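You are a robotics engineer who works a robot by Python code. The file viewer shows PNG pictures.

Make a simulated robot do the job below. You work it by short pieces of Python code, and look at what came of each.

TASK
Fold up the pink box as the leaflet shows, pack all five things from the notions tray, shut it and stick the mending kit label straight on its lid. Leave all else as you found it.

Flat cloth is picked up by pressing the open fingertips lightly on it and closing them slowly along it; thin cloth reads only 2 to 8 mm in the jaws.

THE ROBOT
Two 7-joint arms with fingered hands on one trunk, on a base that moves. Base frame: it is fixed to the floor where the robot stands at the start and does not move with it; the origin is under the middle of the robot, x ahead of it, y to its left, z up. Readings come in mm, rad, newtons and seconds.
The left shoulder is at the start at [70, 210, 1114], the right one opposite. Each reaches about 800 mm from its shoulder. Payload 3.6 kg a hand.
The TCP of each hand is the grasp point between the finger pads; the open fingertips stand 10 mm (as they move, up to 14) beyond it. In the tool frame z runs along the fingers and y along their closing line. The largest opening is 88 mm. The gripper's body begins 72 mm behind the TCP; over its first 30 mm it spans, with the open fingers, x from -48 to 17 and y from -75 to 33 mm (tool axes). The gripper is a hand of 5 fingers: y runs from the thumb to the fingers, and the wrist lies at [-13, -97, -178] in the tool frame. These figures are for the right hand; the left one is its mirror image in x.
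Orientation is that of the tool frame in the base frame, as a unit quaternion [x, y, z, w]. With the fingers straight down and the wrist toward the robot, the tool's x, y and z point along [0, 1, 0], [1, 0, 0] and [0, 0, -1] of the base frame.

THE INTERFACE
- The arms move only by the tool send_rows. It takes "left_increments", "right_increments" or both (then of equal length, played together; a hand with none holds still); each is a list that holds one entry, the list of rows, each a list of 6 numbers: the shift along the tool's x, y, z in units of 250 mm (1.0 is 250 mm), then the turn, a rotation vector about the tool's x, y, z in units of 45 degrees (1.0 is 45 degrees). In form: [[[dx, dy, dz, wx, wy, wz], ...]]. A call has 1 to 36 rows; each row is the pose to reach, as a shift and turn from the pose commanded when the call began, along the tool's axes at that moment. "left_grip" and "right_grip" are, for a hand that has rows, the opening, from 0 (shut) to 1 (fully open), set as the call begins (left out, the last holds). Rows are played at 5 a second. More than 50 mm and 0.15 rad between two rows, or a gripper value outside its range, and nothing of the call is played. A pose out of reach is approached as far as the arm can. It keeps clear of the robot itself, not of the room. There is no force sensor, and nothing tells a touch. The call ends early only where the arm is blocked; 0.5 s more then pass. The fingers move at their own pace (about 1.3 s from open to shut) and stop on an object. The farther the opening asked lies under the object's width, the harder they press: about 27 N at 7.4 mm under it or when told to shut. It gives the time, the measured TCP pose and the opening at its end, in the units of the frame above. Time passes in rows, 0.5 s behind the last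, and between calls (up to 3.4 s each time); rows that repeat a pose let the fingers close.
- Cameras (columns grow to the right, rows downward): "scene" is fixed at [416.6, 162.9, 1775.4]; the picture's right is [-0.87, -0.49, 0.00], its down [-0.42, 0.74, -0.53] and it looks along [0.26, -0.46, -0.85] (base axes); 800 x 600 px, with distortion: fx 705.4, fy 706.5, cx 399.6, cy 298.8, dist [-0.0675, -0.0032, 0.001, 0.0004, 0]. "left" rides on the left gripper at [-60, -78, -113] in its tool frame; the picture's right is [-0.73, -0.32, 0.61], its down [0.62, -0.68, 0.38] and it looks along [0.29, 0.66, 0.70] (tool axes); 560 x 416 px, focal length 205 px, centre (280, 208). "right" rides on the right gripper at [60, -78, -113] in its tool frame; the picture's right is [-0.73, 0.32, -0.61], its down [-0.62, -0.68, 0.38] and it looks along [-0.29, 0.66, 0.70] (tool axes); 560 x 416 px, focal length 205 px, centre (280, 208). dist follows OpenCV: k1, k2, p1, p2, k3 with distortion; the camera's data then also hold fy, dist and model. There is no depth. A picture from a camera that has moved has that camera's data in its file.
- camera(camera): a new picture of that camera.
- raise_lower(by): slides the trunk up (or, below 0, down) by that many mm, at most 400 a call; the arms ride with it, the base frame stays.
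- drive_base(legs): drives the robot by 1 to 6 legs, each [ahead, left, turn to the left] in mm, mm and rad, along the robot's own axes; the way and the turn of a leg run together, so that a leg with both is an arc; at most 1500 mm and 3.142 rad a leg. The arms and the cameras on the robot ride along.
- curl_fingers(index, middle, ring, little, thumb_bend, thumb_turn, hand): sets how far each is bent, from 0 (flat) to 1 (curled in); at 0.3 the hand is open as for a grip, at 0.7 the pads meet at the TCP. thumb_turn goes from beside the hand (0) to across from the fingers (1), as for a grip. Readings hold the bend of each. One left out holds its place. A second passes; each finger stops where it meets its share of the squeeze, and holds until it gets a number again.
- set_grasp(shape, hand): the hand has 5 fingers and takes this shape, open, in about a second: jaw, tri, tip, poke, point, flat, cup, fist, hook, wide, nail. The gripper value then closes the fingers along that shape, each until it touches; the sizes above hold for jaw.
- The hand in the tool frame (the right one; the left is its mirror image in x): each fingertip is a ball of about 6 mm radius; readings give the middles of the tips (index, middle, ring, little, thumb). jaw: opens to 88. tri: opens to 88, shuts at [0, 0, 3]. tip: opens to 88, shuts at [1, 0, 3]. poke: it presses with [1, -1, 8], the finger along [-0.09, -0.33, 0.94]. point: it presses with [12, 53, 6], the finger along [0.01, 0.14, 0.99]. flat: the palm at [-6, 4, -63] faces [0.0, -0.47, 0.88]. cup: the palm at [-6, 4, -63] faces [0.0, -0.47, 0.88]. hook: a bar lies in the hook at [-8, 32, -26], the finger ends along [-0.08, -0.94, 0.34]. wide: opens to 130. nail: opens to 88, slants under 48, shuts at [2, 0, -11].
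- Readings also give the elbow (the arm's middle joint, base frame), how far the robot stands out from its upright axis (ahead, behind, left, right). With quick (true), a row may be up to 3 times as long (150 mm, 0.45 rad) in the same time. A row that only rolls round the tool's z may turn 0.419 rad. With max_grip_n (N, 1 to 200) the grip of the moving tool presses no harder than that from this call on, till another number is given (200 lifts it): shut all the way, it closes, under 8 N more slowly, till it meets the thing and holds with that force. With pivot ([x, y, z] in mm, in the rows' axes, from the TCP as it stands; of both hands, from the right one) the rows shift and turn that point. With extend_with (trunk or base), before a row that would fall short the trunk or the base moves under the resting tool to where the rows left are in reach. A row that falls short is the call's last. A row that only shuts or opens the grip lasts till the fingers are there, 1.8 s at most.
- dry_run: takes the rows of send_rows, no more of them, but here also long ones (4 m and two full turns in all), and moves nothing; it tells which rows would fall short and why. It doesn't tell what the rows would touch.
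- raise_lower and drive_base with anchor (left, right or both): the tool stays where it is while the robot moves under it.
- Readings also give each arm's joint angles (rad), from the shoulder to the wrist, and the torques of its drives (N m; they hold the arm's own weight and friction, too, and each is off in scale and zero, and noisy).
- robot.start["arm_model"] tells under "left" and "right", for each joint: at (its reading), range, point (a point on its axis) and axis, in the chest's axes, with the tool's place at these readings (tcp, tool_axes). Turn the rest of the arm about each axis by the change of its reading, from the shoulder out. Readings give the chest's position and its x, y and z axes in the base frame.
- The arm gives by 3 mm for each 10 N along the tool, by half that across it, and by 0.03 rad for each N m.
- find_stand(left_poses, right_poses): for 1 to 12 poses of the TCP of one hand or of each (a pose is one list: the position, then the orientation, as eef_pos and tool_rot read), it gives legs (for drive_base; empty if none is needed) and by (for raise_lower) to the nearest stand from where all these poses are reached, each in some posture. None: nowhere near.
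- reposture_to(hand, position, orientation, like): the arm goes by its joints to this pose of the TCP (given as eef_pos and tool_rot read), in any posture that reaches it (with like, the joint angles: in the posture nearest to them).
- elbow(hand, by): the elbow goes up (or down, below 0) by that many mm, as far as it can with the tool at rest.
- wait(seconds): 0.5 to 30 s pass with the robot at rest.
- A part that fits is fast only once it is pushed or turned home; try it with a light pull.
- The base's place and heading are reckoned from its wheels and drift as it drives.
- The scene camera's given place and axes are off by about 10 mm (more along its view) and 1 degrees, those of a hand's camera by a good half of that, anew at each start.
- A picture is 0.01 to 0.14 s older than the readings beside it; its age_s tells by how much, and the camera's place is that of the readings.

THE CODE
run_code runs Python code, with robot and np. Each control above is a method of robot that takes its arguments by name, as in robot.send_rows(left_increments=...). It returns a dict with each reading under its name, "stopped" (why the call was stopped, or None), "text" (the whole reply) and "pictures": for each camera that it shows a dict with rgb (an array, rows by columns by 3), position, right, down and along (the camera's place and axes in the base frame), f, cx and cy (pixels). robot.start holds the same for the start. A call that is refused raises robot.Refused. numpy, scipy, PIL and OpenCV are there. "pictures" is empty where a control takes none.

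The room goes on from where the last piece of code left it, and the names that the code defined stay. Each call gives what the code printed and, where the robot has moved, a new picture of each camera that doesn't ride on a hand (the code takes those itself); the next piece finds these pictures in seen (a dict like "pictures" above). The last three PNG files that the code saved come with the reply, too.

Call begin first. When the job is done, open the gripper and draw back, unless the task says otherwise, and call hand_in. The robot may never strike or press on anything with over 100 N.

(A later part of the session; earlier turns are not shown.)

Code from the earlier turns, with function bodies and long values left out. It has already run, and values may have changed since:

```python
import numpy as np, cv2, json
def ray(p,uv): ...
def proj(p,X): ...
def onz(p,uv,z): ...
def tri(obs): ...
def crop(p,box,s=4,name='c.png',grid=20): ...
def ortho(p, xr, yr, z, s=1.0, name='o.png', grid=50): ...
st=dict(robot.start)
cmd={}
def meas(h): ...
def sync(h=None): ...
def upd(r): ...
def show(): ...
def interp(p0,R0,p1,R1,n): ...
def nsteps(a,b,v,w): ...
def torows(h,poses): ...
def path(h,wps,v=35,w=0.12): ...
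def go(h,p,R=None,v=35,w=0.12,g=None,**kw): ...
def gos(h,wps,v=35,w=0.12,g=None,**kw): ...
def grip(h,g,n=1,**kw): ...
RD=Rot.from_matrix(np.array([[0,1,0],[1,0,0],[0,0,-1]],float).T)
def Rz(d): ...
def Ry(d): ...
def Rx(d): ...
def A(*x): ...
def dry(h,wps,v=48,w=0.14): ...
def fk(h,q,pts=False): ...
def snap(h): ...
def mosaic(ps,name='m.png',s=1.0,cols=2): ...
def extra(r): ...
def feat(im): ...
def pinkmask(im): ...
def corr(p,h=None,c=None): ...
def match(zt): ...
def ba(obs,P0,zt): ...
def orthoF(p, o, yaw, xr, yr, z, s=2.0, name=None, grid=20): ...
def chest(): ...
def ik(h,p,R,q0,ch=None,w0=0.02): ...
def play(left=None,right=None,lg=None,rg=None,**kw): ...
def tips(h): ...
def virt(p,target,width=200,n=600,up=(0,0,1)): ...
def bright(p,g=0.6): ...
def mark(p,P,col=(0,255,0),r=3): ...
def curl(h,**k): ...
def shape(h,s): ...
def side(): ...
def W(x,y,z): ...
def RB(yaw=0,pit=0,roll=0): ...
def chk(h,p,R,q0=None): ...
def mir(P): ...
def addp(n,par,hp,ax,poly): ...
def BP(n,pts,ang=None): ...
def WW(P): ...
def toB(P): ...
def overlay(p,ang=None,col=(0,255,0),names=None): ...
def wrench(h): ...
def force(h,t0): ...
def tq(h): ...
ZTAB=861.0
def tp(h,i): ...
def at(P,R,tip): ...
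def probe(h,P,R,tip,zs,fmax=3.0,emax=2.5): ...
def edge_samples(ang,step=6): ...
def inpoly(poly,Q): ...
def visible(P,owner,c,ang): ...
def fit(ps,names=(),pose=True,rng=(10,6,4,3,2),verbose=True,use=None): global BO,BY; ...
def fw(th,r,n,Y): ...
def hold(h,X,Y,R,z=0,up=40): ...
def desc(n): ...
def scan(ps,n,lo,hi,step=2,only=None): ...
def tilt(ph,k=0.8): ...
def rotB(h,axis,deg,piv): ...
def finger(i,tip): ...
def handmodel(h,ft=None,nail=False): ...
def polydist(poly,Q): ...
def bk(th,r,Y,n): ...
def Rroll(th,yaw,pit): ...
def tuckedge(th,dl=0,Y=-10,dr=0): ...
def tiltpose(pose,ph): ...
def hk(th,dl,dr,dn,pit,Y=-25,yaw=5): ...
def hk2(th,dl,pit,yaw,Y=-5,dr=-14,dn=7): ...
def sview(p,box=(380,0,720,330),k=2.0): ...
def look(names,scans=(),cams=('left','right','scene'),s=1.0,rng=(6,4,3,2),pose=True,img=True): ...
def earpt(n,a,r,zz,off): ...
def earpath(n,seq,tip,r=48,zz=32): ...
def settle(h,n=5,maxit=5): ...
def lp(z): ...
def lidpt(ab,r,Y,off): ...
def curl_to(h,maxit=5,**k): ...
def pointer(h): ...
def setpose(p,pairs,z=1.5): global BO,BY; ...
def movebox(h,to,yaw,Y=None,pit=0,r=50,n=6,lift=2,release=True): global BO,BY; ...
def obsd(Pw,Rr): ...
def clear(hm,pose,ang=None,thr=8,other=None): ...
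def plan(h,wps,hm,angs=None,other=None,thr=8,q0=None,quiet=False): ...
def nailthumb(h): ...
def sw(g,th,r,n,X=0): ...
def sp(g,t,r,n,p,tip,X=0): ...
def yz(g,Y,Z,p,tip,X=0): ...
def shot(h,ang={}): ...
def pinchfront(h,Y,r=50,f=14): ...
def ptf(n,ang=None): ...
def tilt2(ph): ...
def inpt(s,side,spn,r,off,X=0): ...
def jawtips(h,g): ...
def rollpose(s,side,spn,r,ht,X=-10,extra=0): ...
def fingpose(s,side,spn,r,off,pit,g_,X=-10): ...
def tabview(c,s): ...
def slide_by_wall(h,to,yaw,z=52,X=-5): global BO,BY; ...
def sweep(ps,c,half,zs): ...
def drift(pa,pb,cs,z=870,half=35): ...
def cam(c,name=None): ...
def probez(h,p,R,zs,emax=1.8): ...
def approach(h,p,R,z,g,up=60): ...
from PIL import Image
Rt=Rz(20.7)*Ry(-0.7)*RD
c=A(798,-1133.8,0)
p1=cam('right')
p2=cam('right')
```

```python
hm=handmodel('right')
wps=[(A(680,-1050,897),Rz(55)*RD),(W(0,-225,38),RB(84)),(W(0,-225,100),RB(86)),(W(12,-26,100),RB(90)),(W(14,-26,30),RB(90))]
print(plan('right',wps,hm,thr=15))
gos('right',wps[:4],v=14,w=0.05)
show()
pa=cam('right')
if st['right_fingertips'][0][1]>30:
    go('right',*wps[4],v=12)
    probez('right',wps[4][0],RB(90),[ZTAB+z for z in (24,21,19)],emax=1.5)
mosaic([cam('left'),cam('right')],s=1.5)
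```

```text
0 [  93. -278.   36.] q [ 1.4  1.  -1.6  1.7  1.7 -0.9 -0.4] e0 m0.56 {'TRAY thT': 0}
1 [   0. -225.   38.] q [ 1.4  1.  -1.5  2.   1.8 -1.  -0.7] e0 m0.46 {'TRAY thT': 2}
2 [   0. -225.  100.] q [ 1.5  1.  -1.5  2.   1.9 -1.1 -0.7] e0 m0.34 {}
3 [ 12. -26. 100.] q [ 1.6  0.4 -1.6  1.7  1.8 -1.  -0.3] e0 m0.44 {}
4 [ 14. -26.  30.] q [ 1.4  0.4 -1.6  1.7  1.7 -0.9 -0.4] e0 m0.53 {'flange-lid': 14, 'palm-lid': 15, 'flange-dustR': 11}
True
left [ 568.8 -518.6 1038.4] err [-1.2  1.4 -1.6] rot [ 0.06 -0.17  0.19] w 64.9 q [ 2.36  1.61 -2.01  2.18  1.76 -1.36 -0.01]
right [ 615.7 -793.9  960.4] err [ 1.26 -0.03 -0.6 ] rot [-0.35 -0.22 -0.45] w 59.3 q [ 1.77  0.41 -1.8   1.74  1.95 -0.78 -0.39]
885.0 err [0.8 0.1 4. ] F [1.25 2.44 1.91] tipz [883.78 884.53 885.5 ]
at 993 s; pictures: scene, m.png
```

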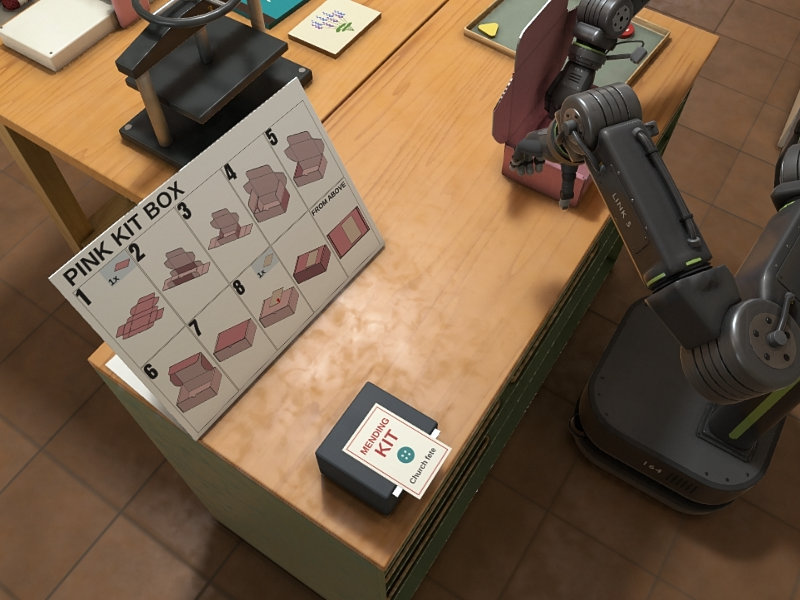

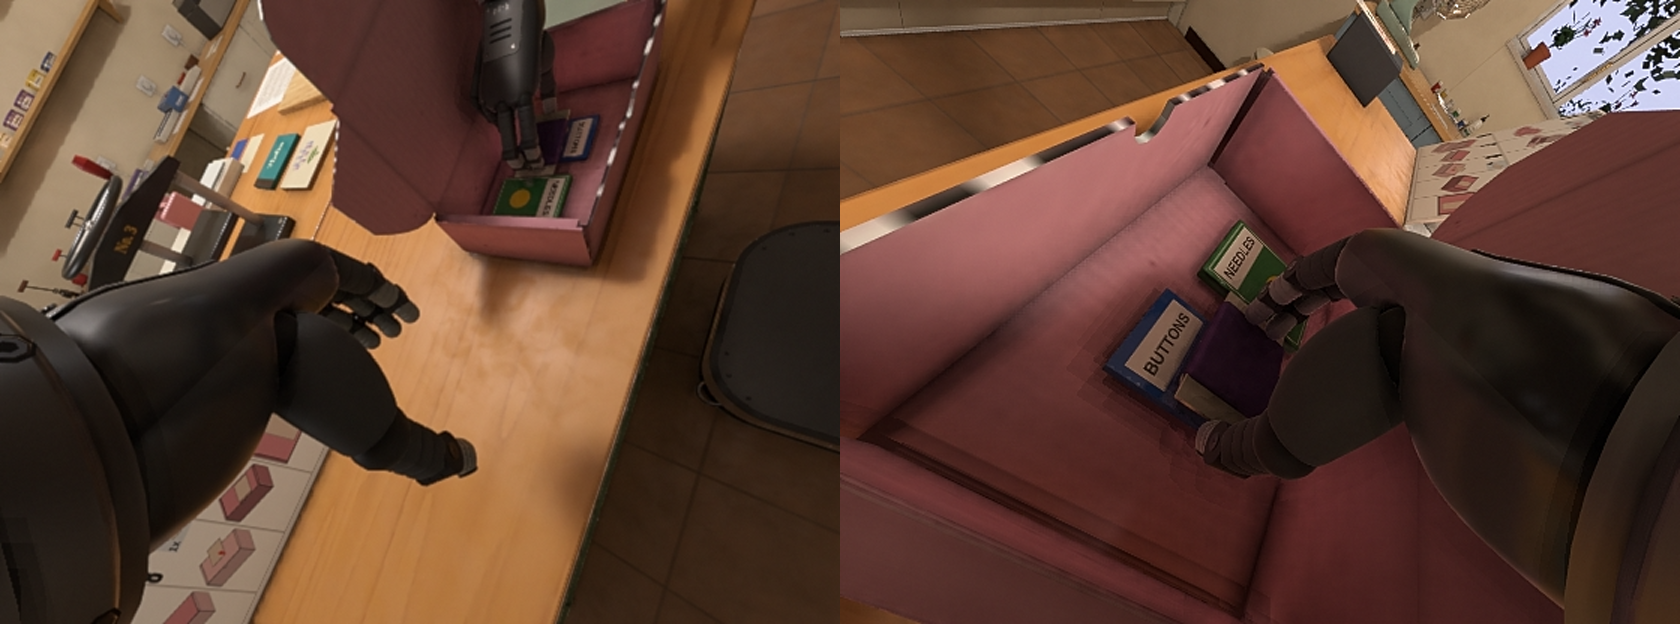

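```python
show();print(st['right_fingertips'])
go('right',W(14,-26,22),RB(90))
grip('right',76/88,4)
go('right',W(10,-26,105),RB(90),v=15)
mosaic([pa,cam('right')],s=1.5)
```

```text
left [ 568.4 -518.8 1038.7] err [-1.6  1.2 -1.3] rot [ 0.05 -0.17  0.14] w 64.9 q [ 2.36  1.61 -2.01  2.18  1.76 -1.36 -0.01]
right [ 618.  -792.5  887. ] err [1.57 1.49 2.  ] rot [-0.01 -0.23  0.01] w 54.4 q [ 1.66  0.37 -1.9   1.7   1.87 -0.65 -0.43]
[[7.1, 35.0, 3.2], [-7.1, 33.9, 2.5], [-21.3, -4.3, -54.7], [-31.0, -5.5, -58.9], [0.3, -30.2, 1.5]]
at 997 s; pictures: scene, m.png
```

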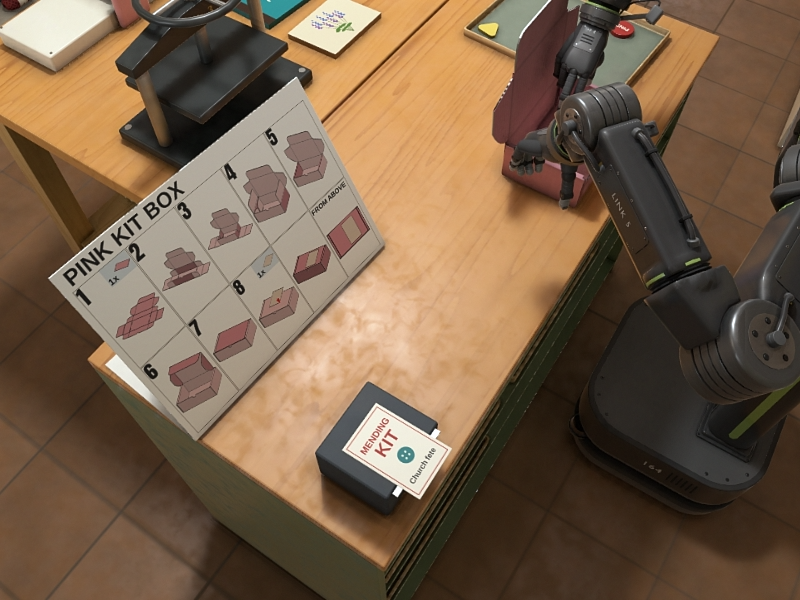

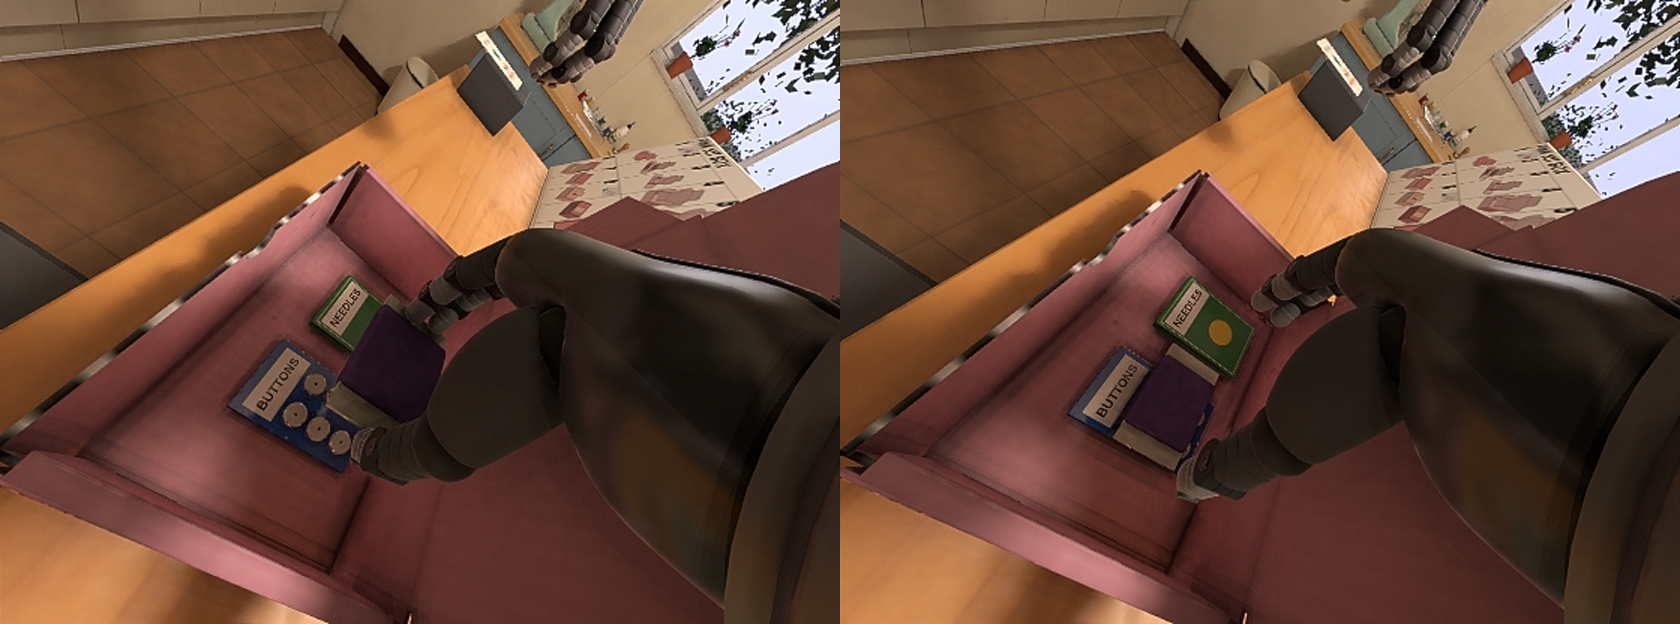

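```python
Rp=Rz(5)*RD
wps=[(W(0,-220,120),RB(70)),(A(630,-1100,960),Rz(25)*RD),(A(625.5,-1145,930),Rp)]
print(plan('right',wps+[(A(625.5,-1145,874),Rp)],hm,thr=20))
gos('right',wps,v=30,g=68/88)
p=cam('right')
ortho(p,(560,700),(-1215,-1075),874,s=5,grid=20)
Image.fromarray(p['rgb']).resize((1120,832)).save('r.png')
```

```text
0 [   0. -220.  120.] q [ 1.7  1.1 -1.6  2.1  1.8 -1.  -0.3] e0 m0.43 {}
1 [  46. -331.   99.] q [ 1.6  1.3 -1.6  2.1  1.4 -1.   0.4] e0 m0.43 {}
2 [  44. -376.   69.] q [ 1.5  1.3 -1.6  2.1  1.1 -1.   0.8] e0 m0.39 {}
3 [  44. -376.   13.] q [ 1.3  1.3 -1.6  2.1  0.9 -0.9  0.8] e0 m0.42 {'midT-table': 4, 'thT-table': 3, 'mid-table': 18, 'idx-table': 17, 'idxT-table': 3, 'TRAY thT': -19}
True
at 1001 s; pictures: scene, o.png, r.png
```

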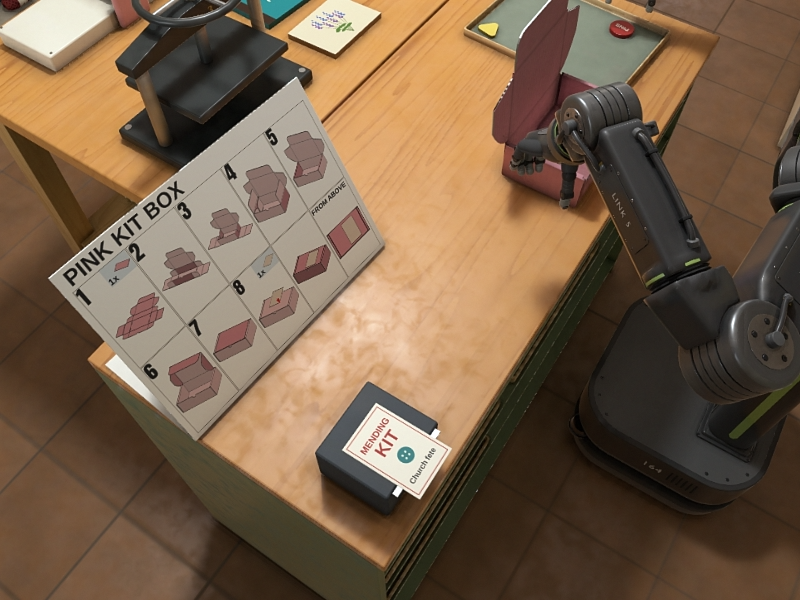

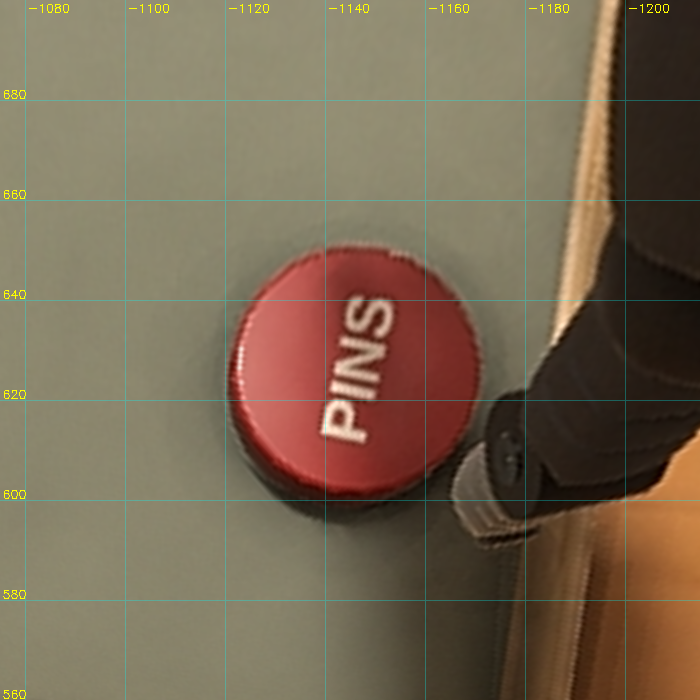

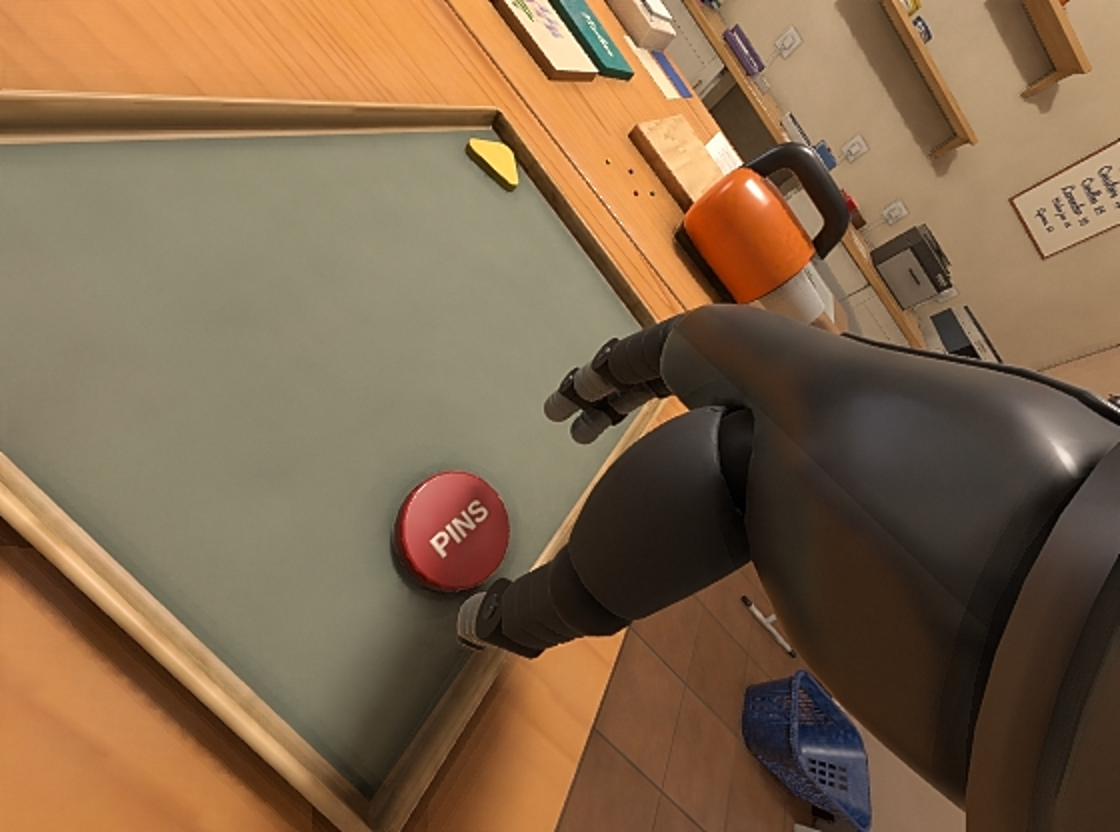

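```python
c=A(626,-1145.7,0)
go('right',A(c[0],c[1],882),Rp,v=15)
go('right',A(c[0],c[1],873),Rp,v=4)
show();print(tips('right'))
grip('right',0,7,max_grip_n=10)
show();print(tips('right'))
go('right',A(c[0],c[1],895),Rp,v=6)
show();print(st['right_fingertips'])
p1=cam('right')
go('right',A(c[0],c[1]+40,897),Rz(20)*RD,v=10,w=0.06)
show();print(st['right_fingertips'])
mosaic([p1,cam('right')],s=1.5)
```

```text
left [ 569.7 -517.8 1037.3] err [-0.3  2.2 -2.7] rot [ 0.05 -0.17  0.14] w 64.9 q [ 2.36  1.6  -2.01  2.18  1.76 -1.36 -0.01]
right [  627.4 -1145.6   873.8] err [1.4 0.1 0.8] rot [-0.15 -0.17 -0.06] w 69.6 q [ 1.83  1.28 -2.15  2.09  0.92 -0.79  0.95]
[[  666.32 -1134.72   869.89]
 [  666.29 -1149.57   871.43]
 [  623.14 -1166.21   920.04]
 [  623.91 -1177.67   924.98]
 [  586.83 -1149.92   870.89]]
left [ 569.6 -517.7 1037.3] err [-0.4  2.3 -2.7] rot [ 0.05 -0.17  0.14] w 64.9 q [ 2.36  1.6  -2.01  2.18  1.76 -1.36 -0.01]
right [  627.4 -1145.6   874.1] err [1.4 0.1 1.1] rot [-0.07 -0.25 -0.06] w 40.2 q [ 1.83  1.28 -2.15  2.09  0.92 -0.79  0.95]
[[  650.86 -1137.05   870.99]
 [  650.03 -1150.67   871.7 ]
 [  622.52 -1167.12   926.91]
 [  623.69 -1176.34   931.92]
 [  594.23 -1148.37   871.76]]
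left [ 569.7 -517.7 1037.4] err [-0.3  2.3 -2.6] rot [ 0.05 -0.17  0.14] w 64.9 q [ 2.36  1.6  -2.01  2.18  1.76 -1.36 -0.01]
right [  625.9 -1145.4   894.2] err [-0.1  0.3 -0.8] rot [-0.15 -0.17 -0.06] w 40.1 q [ 1.87  1.3  -2.12  2.12  0.99 -0.83  0.9 ]
[[6.5, 24.1, 3.2], [-7.0, 22.1, 2.5], [-20.6, -4.4, -55.3], [-31.1, -3.8, -59.5], [0.1, -33.3, 2.2]]
left [ 569.8 -517.7 1037.4] err [-0.2  2.3 -2.6] rot [ 0.05 -0.17  0.14] w 64.9 q [ 2.36  1.6  -2.    2.18  1.76 -1.36 -0.01]
right [  626.4 -1104.4   897.7] err [0.4 1.3 0.7] rot [-0.45 -0.24 -0.05] w 41.3 q [ 1.9   1.23 -2.15  2.11  1.13 -0.73  0.66]
[[6.5, 24.1, 3.2], [-8.2, 21.6, 3.3], [-20.6, -4.4, -55.3], [-31.1, -3.8, -59.5], [-0.4, -33.0, 3.2]]
at 1009 s; pictures: scene, m.png
```

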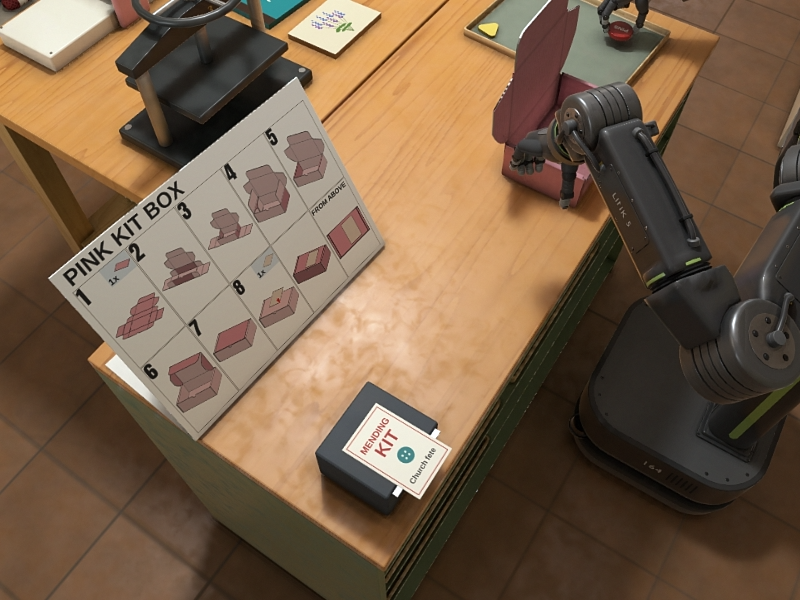

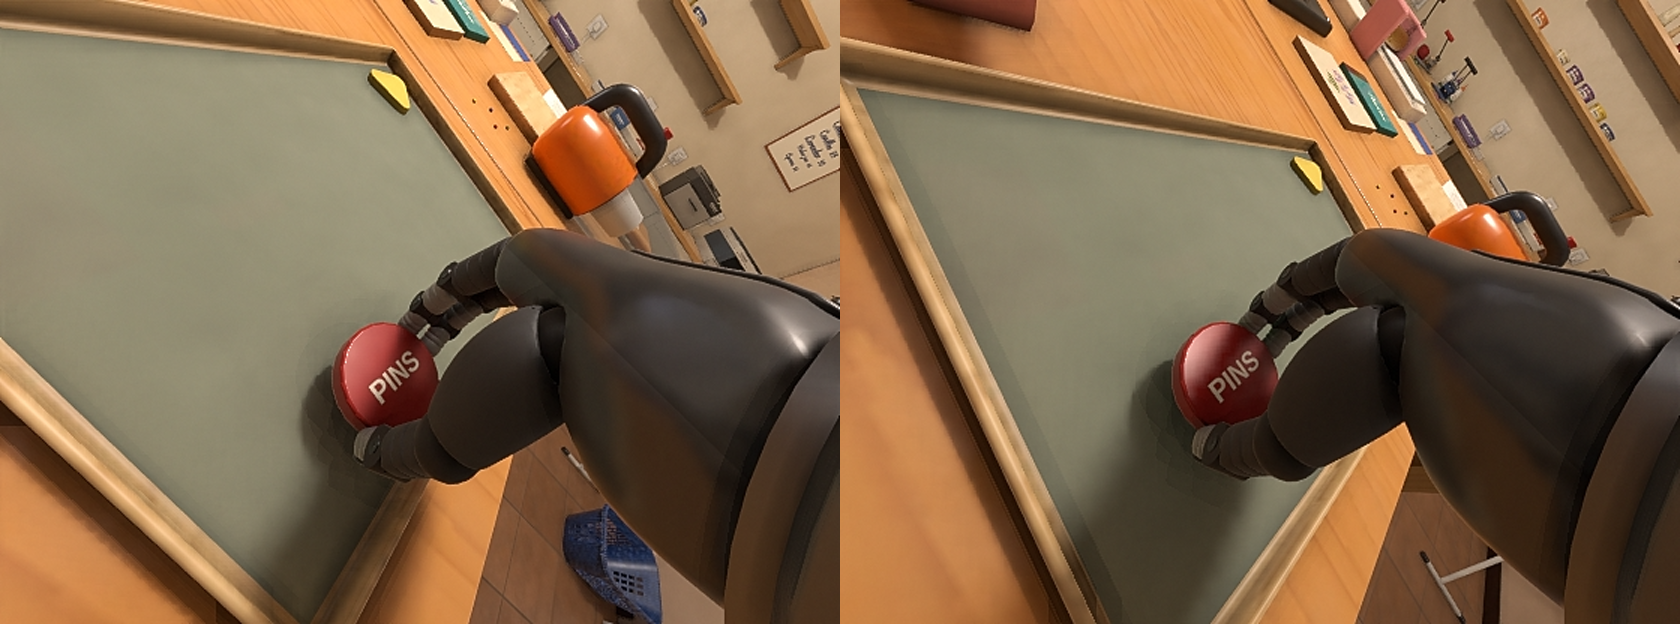

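```python
hm=handmodel('right')
wps=[(W(0,-225,40),RB(70)),(W(0,-225,102),RB(80)),(W(8,40,102),RB(90)),(W(8,40,32),RB(90))]
print(plan('right',wps,hm,thr=15))
gos('right',wps[:3],v=18,w=0.07)
show()
go('right',*wps[3],v=12)
e0=meas('right')[0]-cmd['right'][0]
for z in (27,24,22,20):
    go('right',W(8,40,z),RB(90));print(z,meas('right')[0]-cmd['right'][0],st['right_fingertips'][0])
    if (meas('right')[0]-cmd['right'][0])[2]>1.6 and z<25: break
mosaic([cam('left'),cam('right')],s=1.5)
```

```text
0 [   0. -225.   40.] q [ 1.5  1.1 -1.7  2.1  1.6 -0.8 -0.3] e0 m0.44 {'TRAY thT': 4}
1 [   0. -225.  102.] q [ 1.6  1.  -1.6  2.   1.9 -1.  -0.5] e0 m0.40 {}
2 [  8.  40. 102.] q [ 1.6  0.2 -1.6  1.6  1.7 -0.9 -0.3] e0 m0.47 {}
3 [ 8. 40. 32.] q [ 1.5  0.2 -1.6  1.6  1.6 -0.9 -0.3] e0 m0.55 {}
True
left [ 568.8 -518.9 1038. ] err [-1.2  1.1 -2. ] rot [ 0.06 -0.17  0.19] w 64.9 q [ 2.36  1.6  -2.    2.18  1.76 -1.36 -0.01]
right [ 614.9 -724.4  962.9] err [ 0.48  3.35 -0.1 ] rot [-0.35 -0.1  -0.22] w 41.3 q [ 1.82  0.19 -1.85  1.61  2.02 -0.72 -0.34]
27 [ 2.98  1.65 -0.8 ] [7.8, 23.7, 3.9]
24 [ 1.98  2.05 -1.5 ] [7.8, 23.7, 3.9]
22 [ 0.48  0.15 -0.5 ] [7.8, 23.7, 3.9]
20 [0.68 0.25 1.3 ] [7.8, 23.7, 3.9]
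at 1020 s; pictures: scene, m.png
```

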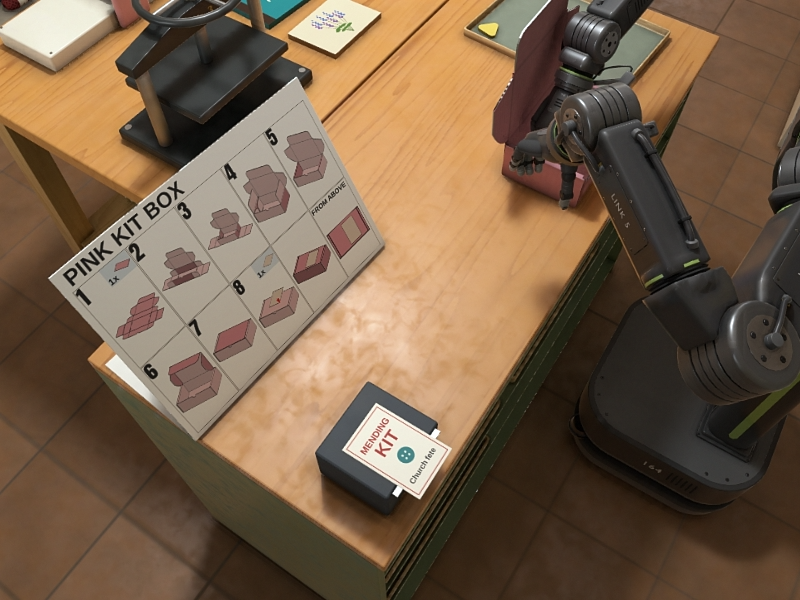

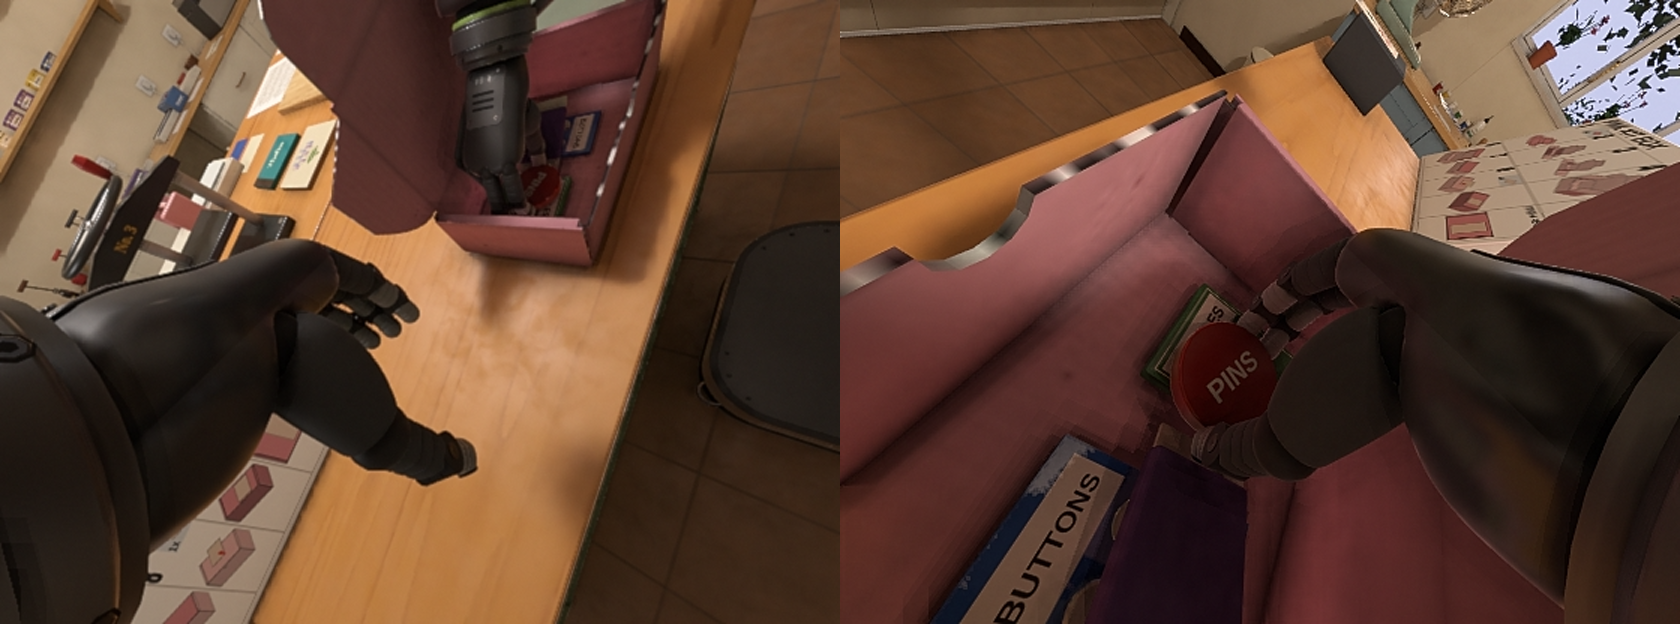

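```python
go('right',W(8,40,21.5),RB(90))
grip('right',58/88,4)
print(st['right_fingertips'])
go('right',W(8,38,105),RB(90),v=12)
pa=cam('right')
wps=[(W(0,-220,120),RB(70)),(A(720,-1070,970),Rz(35)*RD),(A(845,-1030,935),Rz(20)*RD)]
print(plan('right',wps,hm,thr=20))
gos('right',wps,v=30)
p=cam('right')
ortho(p,(800,930),(-1070,-940),871,s=6,grid=10)
mosaic([pa,p],s=1.5)
```

```text
[[7.1, 34.9, 2.9], [-6.6, 35.7, 3.2], [-21.2, -6.0, -46.8], [-30.0, -7.9, -52.0], [-0.3, -41.8, 3.1]]
0 [   0. -220.  120.] q [ 1.7  1.1 -1.7  2.1  1.8 -1.  -0.3] e0 m0.43 {}
1 [ 134. -295.  109.] q [ 1.7  1.  -1.6  1.7  1.6 -0.9  0. ] e0 m0.48 {}
2 [ 256. -248.   74.] q [ 1.6  0.5 -1.6  1.1  1.5 -0.9  0.2] e0 m0.52 {}
True
at 1034 s; pictures: scene, o.png, m.png
```

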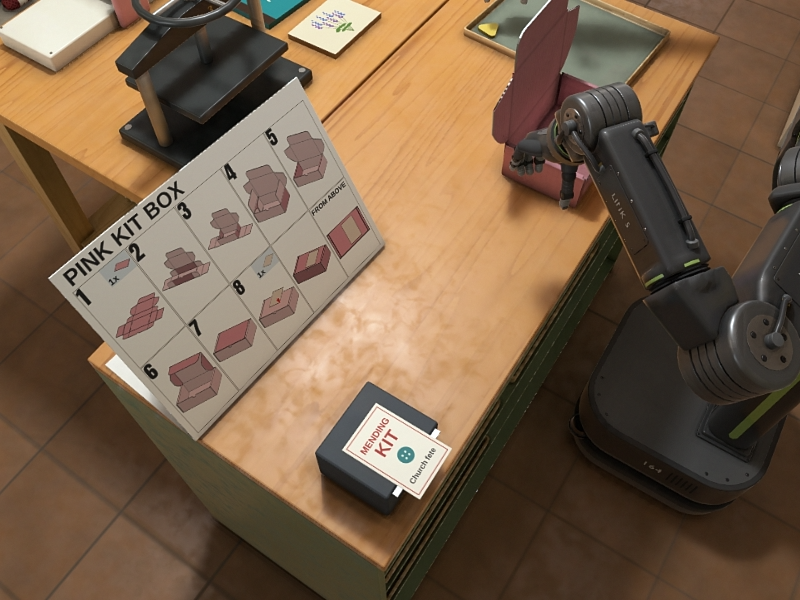

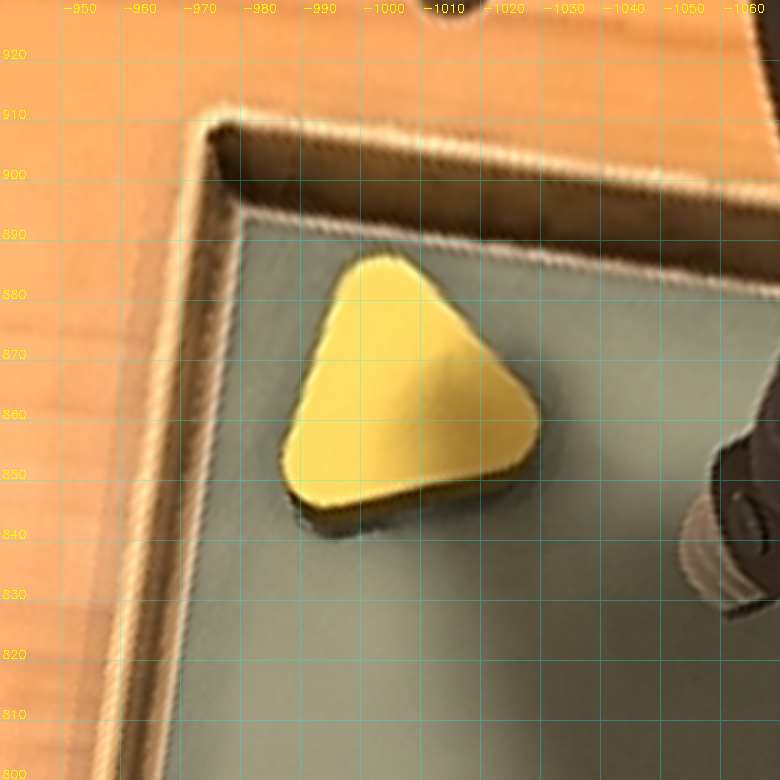

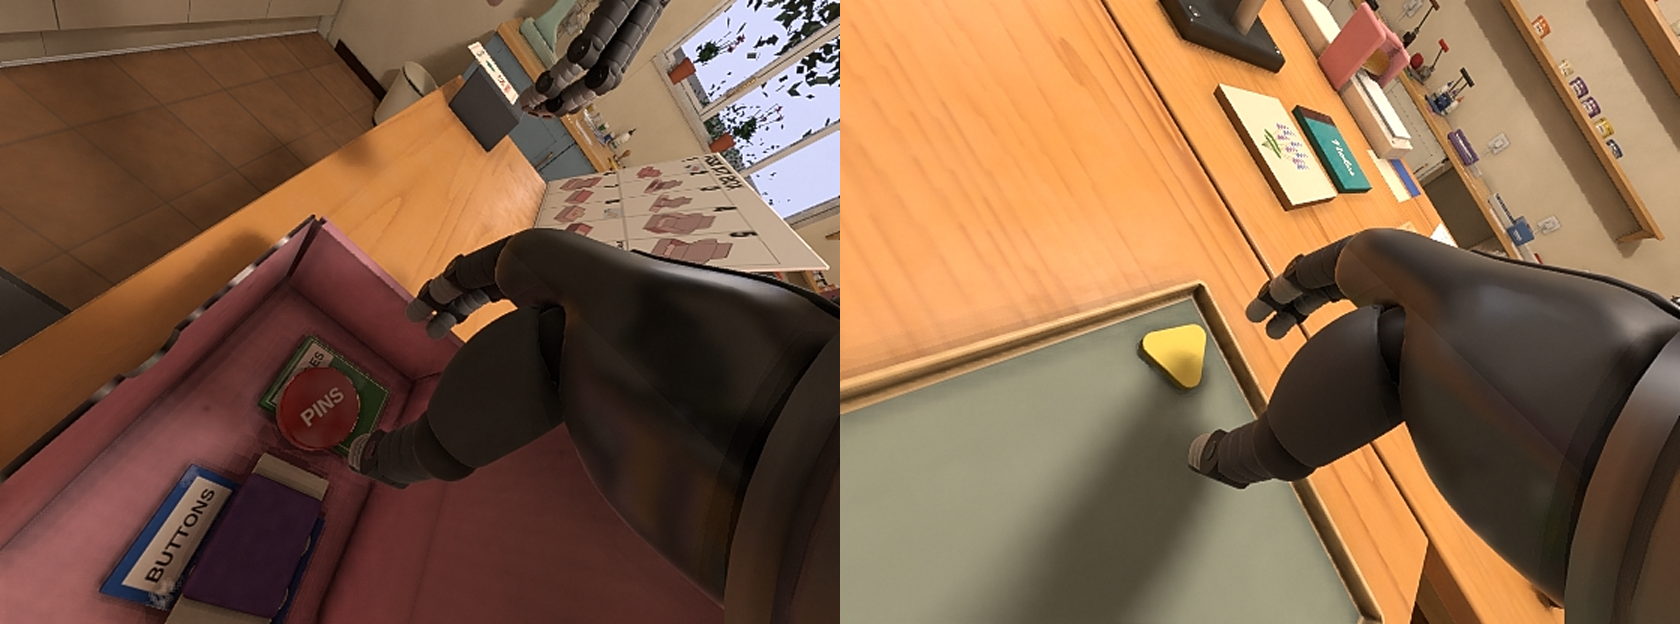

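```python
grip('right',0.7,1,max_grip_n=200)
shape('right','poke');settle('right')
print(st['right_fingertips'])
ft=np.array(st['right_fingertips'])
for yaw,pit in [(20,-19),(30,-19),(40,-19),(20,-10)]:
    R=Rz(yaw)*Ry(pit)*RD
    pt=A(887,-987.5,870.5)-R.apply(ft[0])
    print(R.apply([-0.09,-0.33,0.94]).round(2),(pt+R.apply(ft))[:,2]);chk('right',pt,R)
```

```text
[[3.2, -2.8, 0.9], [-8.1, -2.7, -38.8], [-21.1, -6.6, -46.0], [-30.2, -7.7, -50.7], [5.5, -4.0, -34.3]]
[ 0.03 -0.09 -1.  ] [870.5  908.07 913.61 917.69 903.39]
right [ 890.31 -989.7   872.26] q [ 1.4   0.45 -1.66  1.01  1.2  -0.4   0.39] err 0.0 margin 0.85 elbow [  491.   -1163.19  1074.14]
[ 0.04 -0.08 -1.  ] [870.5  908.07 913.61 917.69 903.39]
right [ 890.64 -989.09  872.26] q [ 1.33  0.43 -1.49  0.88  1.67 -0.46 -0.31] err 0.0 margin 0.83 elbow [  490.74 -1156.3   1058.75]
[ 0.05 -0.07 -1.  ] [870.5  908.07 913.61 917.69 903.39]
right [ 890.86 -988.44  872.26] q [ 1.25  0.34 -1.2   0.67  1.83 -0.68 -0.82] err 0.0 margin 0.64 elbow [  496.05 -1131.58  1042.77]
[-0.12 -0.14 -0.98] [870.5  909.61 916.03 920.47 904.96]
right [ 890.54 -989.62  871.87] q [ 1.42  0.36 -1.63  0.85  1.44 -0.58  0.14] err 0.0 margin 0.76 elbow [  503.02 -1136.77  1081.34]
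at 1038 s; pictures: scene
```

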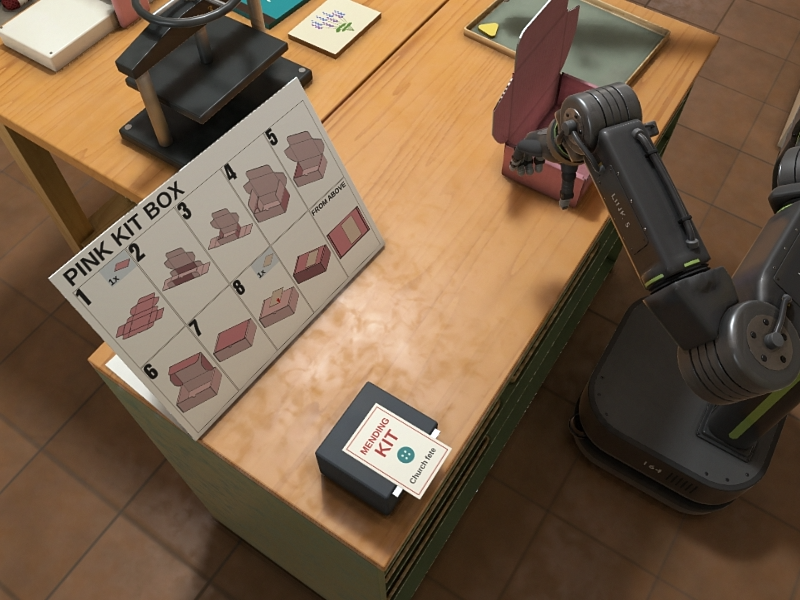

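```python
Rk=Rz(20)*Ry(-19)*RD
tipk=ft[0]
go('right',*at(A(865,-1008,892),Rk,tipk),v=15)
go('right',*at(A(865,-1008,882),Rk,tipk),v=5)
t0=tq('right')
for z in (879,877.5,876,875,874):
    go('right',*at(A(865,-1008,z),Rk,tipk));print(z,tips('right')[0],meas('right')[0]-cmd['right'][0],force('right',t0))
    if tips('right')[0][2]-z>2.2: break
p1=cam('right')
go('right',*at(A(850,-1023,z),Rk,tipk),v=3)
print(tips('right')[0])
mosaic([p1,cam('right')],s=1.5)
```

```text
879 [  865.89 -1007.9    881.14] [0.89 0.1  2.14] [ 2.13  0.43 -0.92]
877.5 [  867.89 -1009.2    878.94] [ 2.89 -1.2   1.44] [ 1.43  0.31 -0.8 ]
876 [  868.54 -1009.24   878.19] [ 1.49 -0.6   2.24] [ 2.86  1.02 -0.63]
875 [  872.94 -1006.34   877.73] [0.49 1.4  2.74] [1.96 0.66 2.21]
[  851.81 -1024.1    878.04]
at 1046 s; pictures: scene, m.png
```

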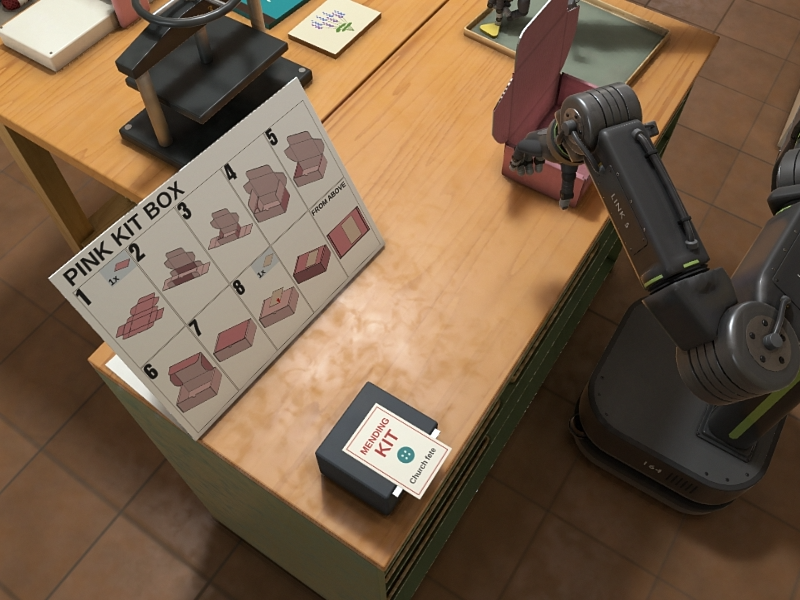

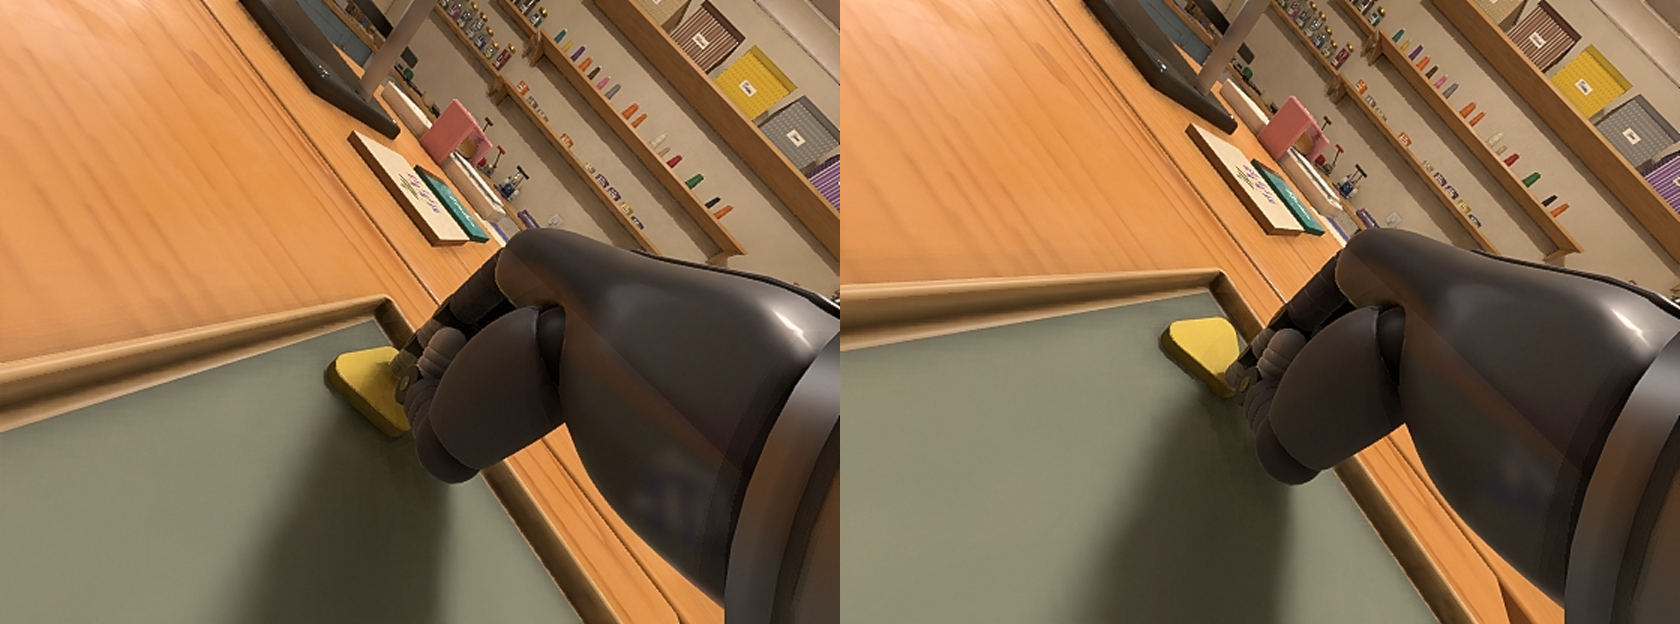

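```python
go('right',*at(A(850,-1023,895),Rk,tipk),v=10)
p=cam('right');o1=ortho(p,(820,920),(-1050,-950),871,s=6,grid=10,name=None)
go('right',*at(A(878,-985.5,895),Rk,tipk),v=10)
go('right',*at(A(878,-985.5,885),Rk,tipk),v=4)
print(tips('right')[0],st['right_fingertips'][0])
p=cam('right');o2=ortho(p,(820,920),(-1050,-950),871,s=6,grid=10,name=None)
mosaic([o1,o2])
```

```text
[ 879.15 -984.5   885.22] [3.9, -2.7, 1.9]
at 1050 s; pictures: scene, m.png
```

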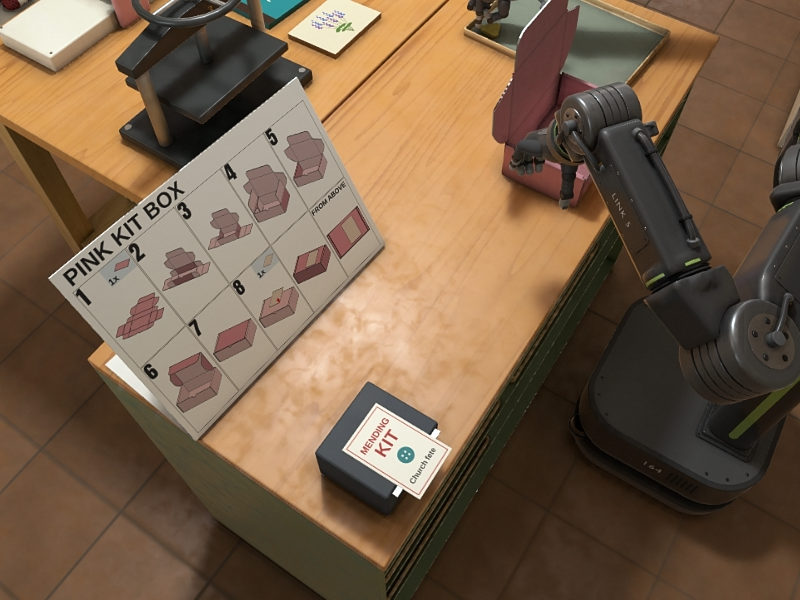

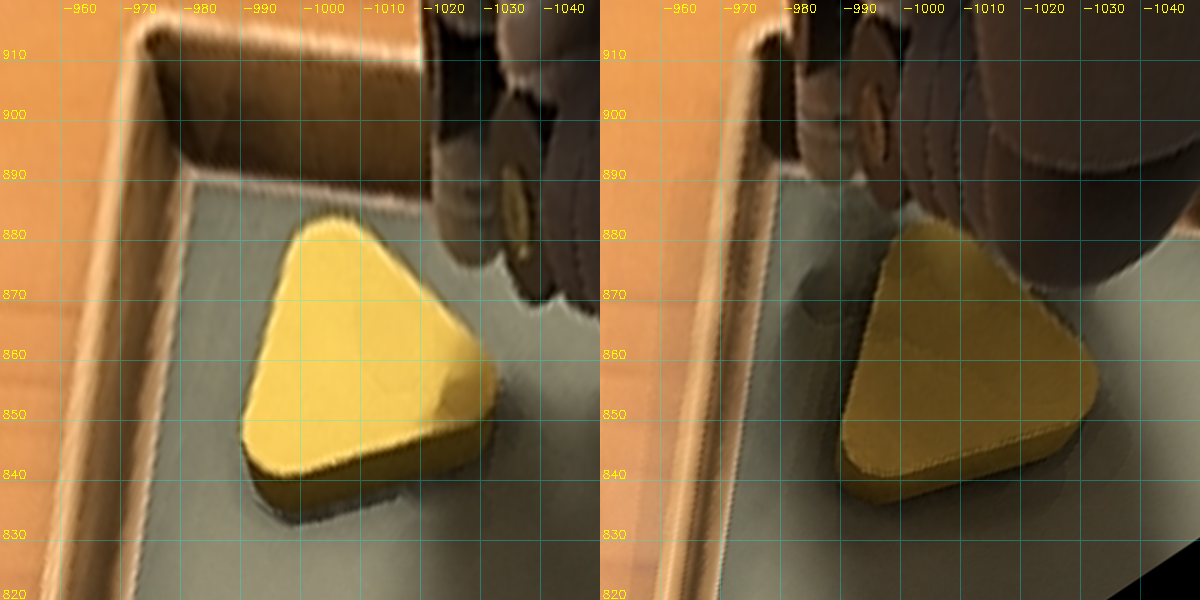

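```python
tipk=np.array(st['right_fingertips'][0])
go('right',*at(A(873,-986.5,882),Rk,tipk),v=4)
for z in (876,872,870):
    go('right',*at(A(873,-986.5,z),Rk,tipk),v=3);print(z,tips('right')[0])
    if tips('right')[0][2]<871.3: break
go('right',*at(A(848,-1028,z),Rk,tipk),v=4)
print(tips('right')[0])
go('right',*at(A(851,-1024,z+2),Rk,tipk),v=4)
go('right',*at(A(845,-1060,925),Rk,tipk),v=15)
p=cam('right');ortho(p,(780,920),(-1110,-950),871,s=5,grid=10)
Image.fromarray(p['rgb']).resize((1120,832)).save('r.png')
```

```text
876 [ 873.75 -986.    876.62]
872 [ 873.36 -987.6   872.41]
870 [ 874.66 -986.8   870.81]
[  848.76 -1027.9    869.51]
at 1059 s; pictures: scene, o.png, r.png
```

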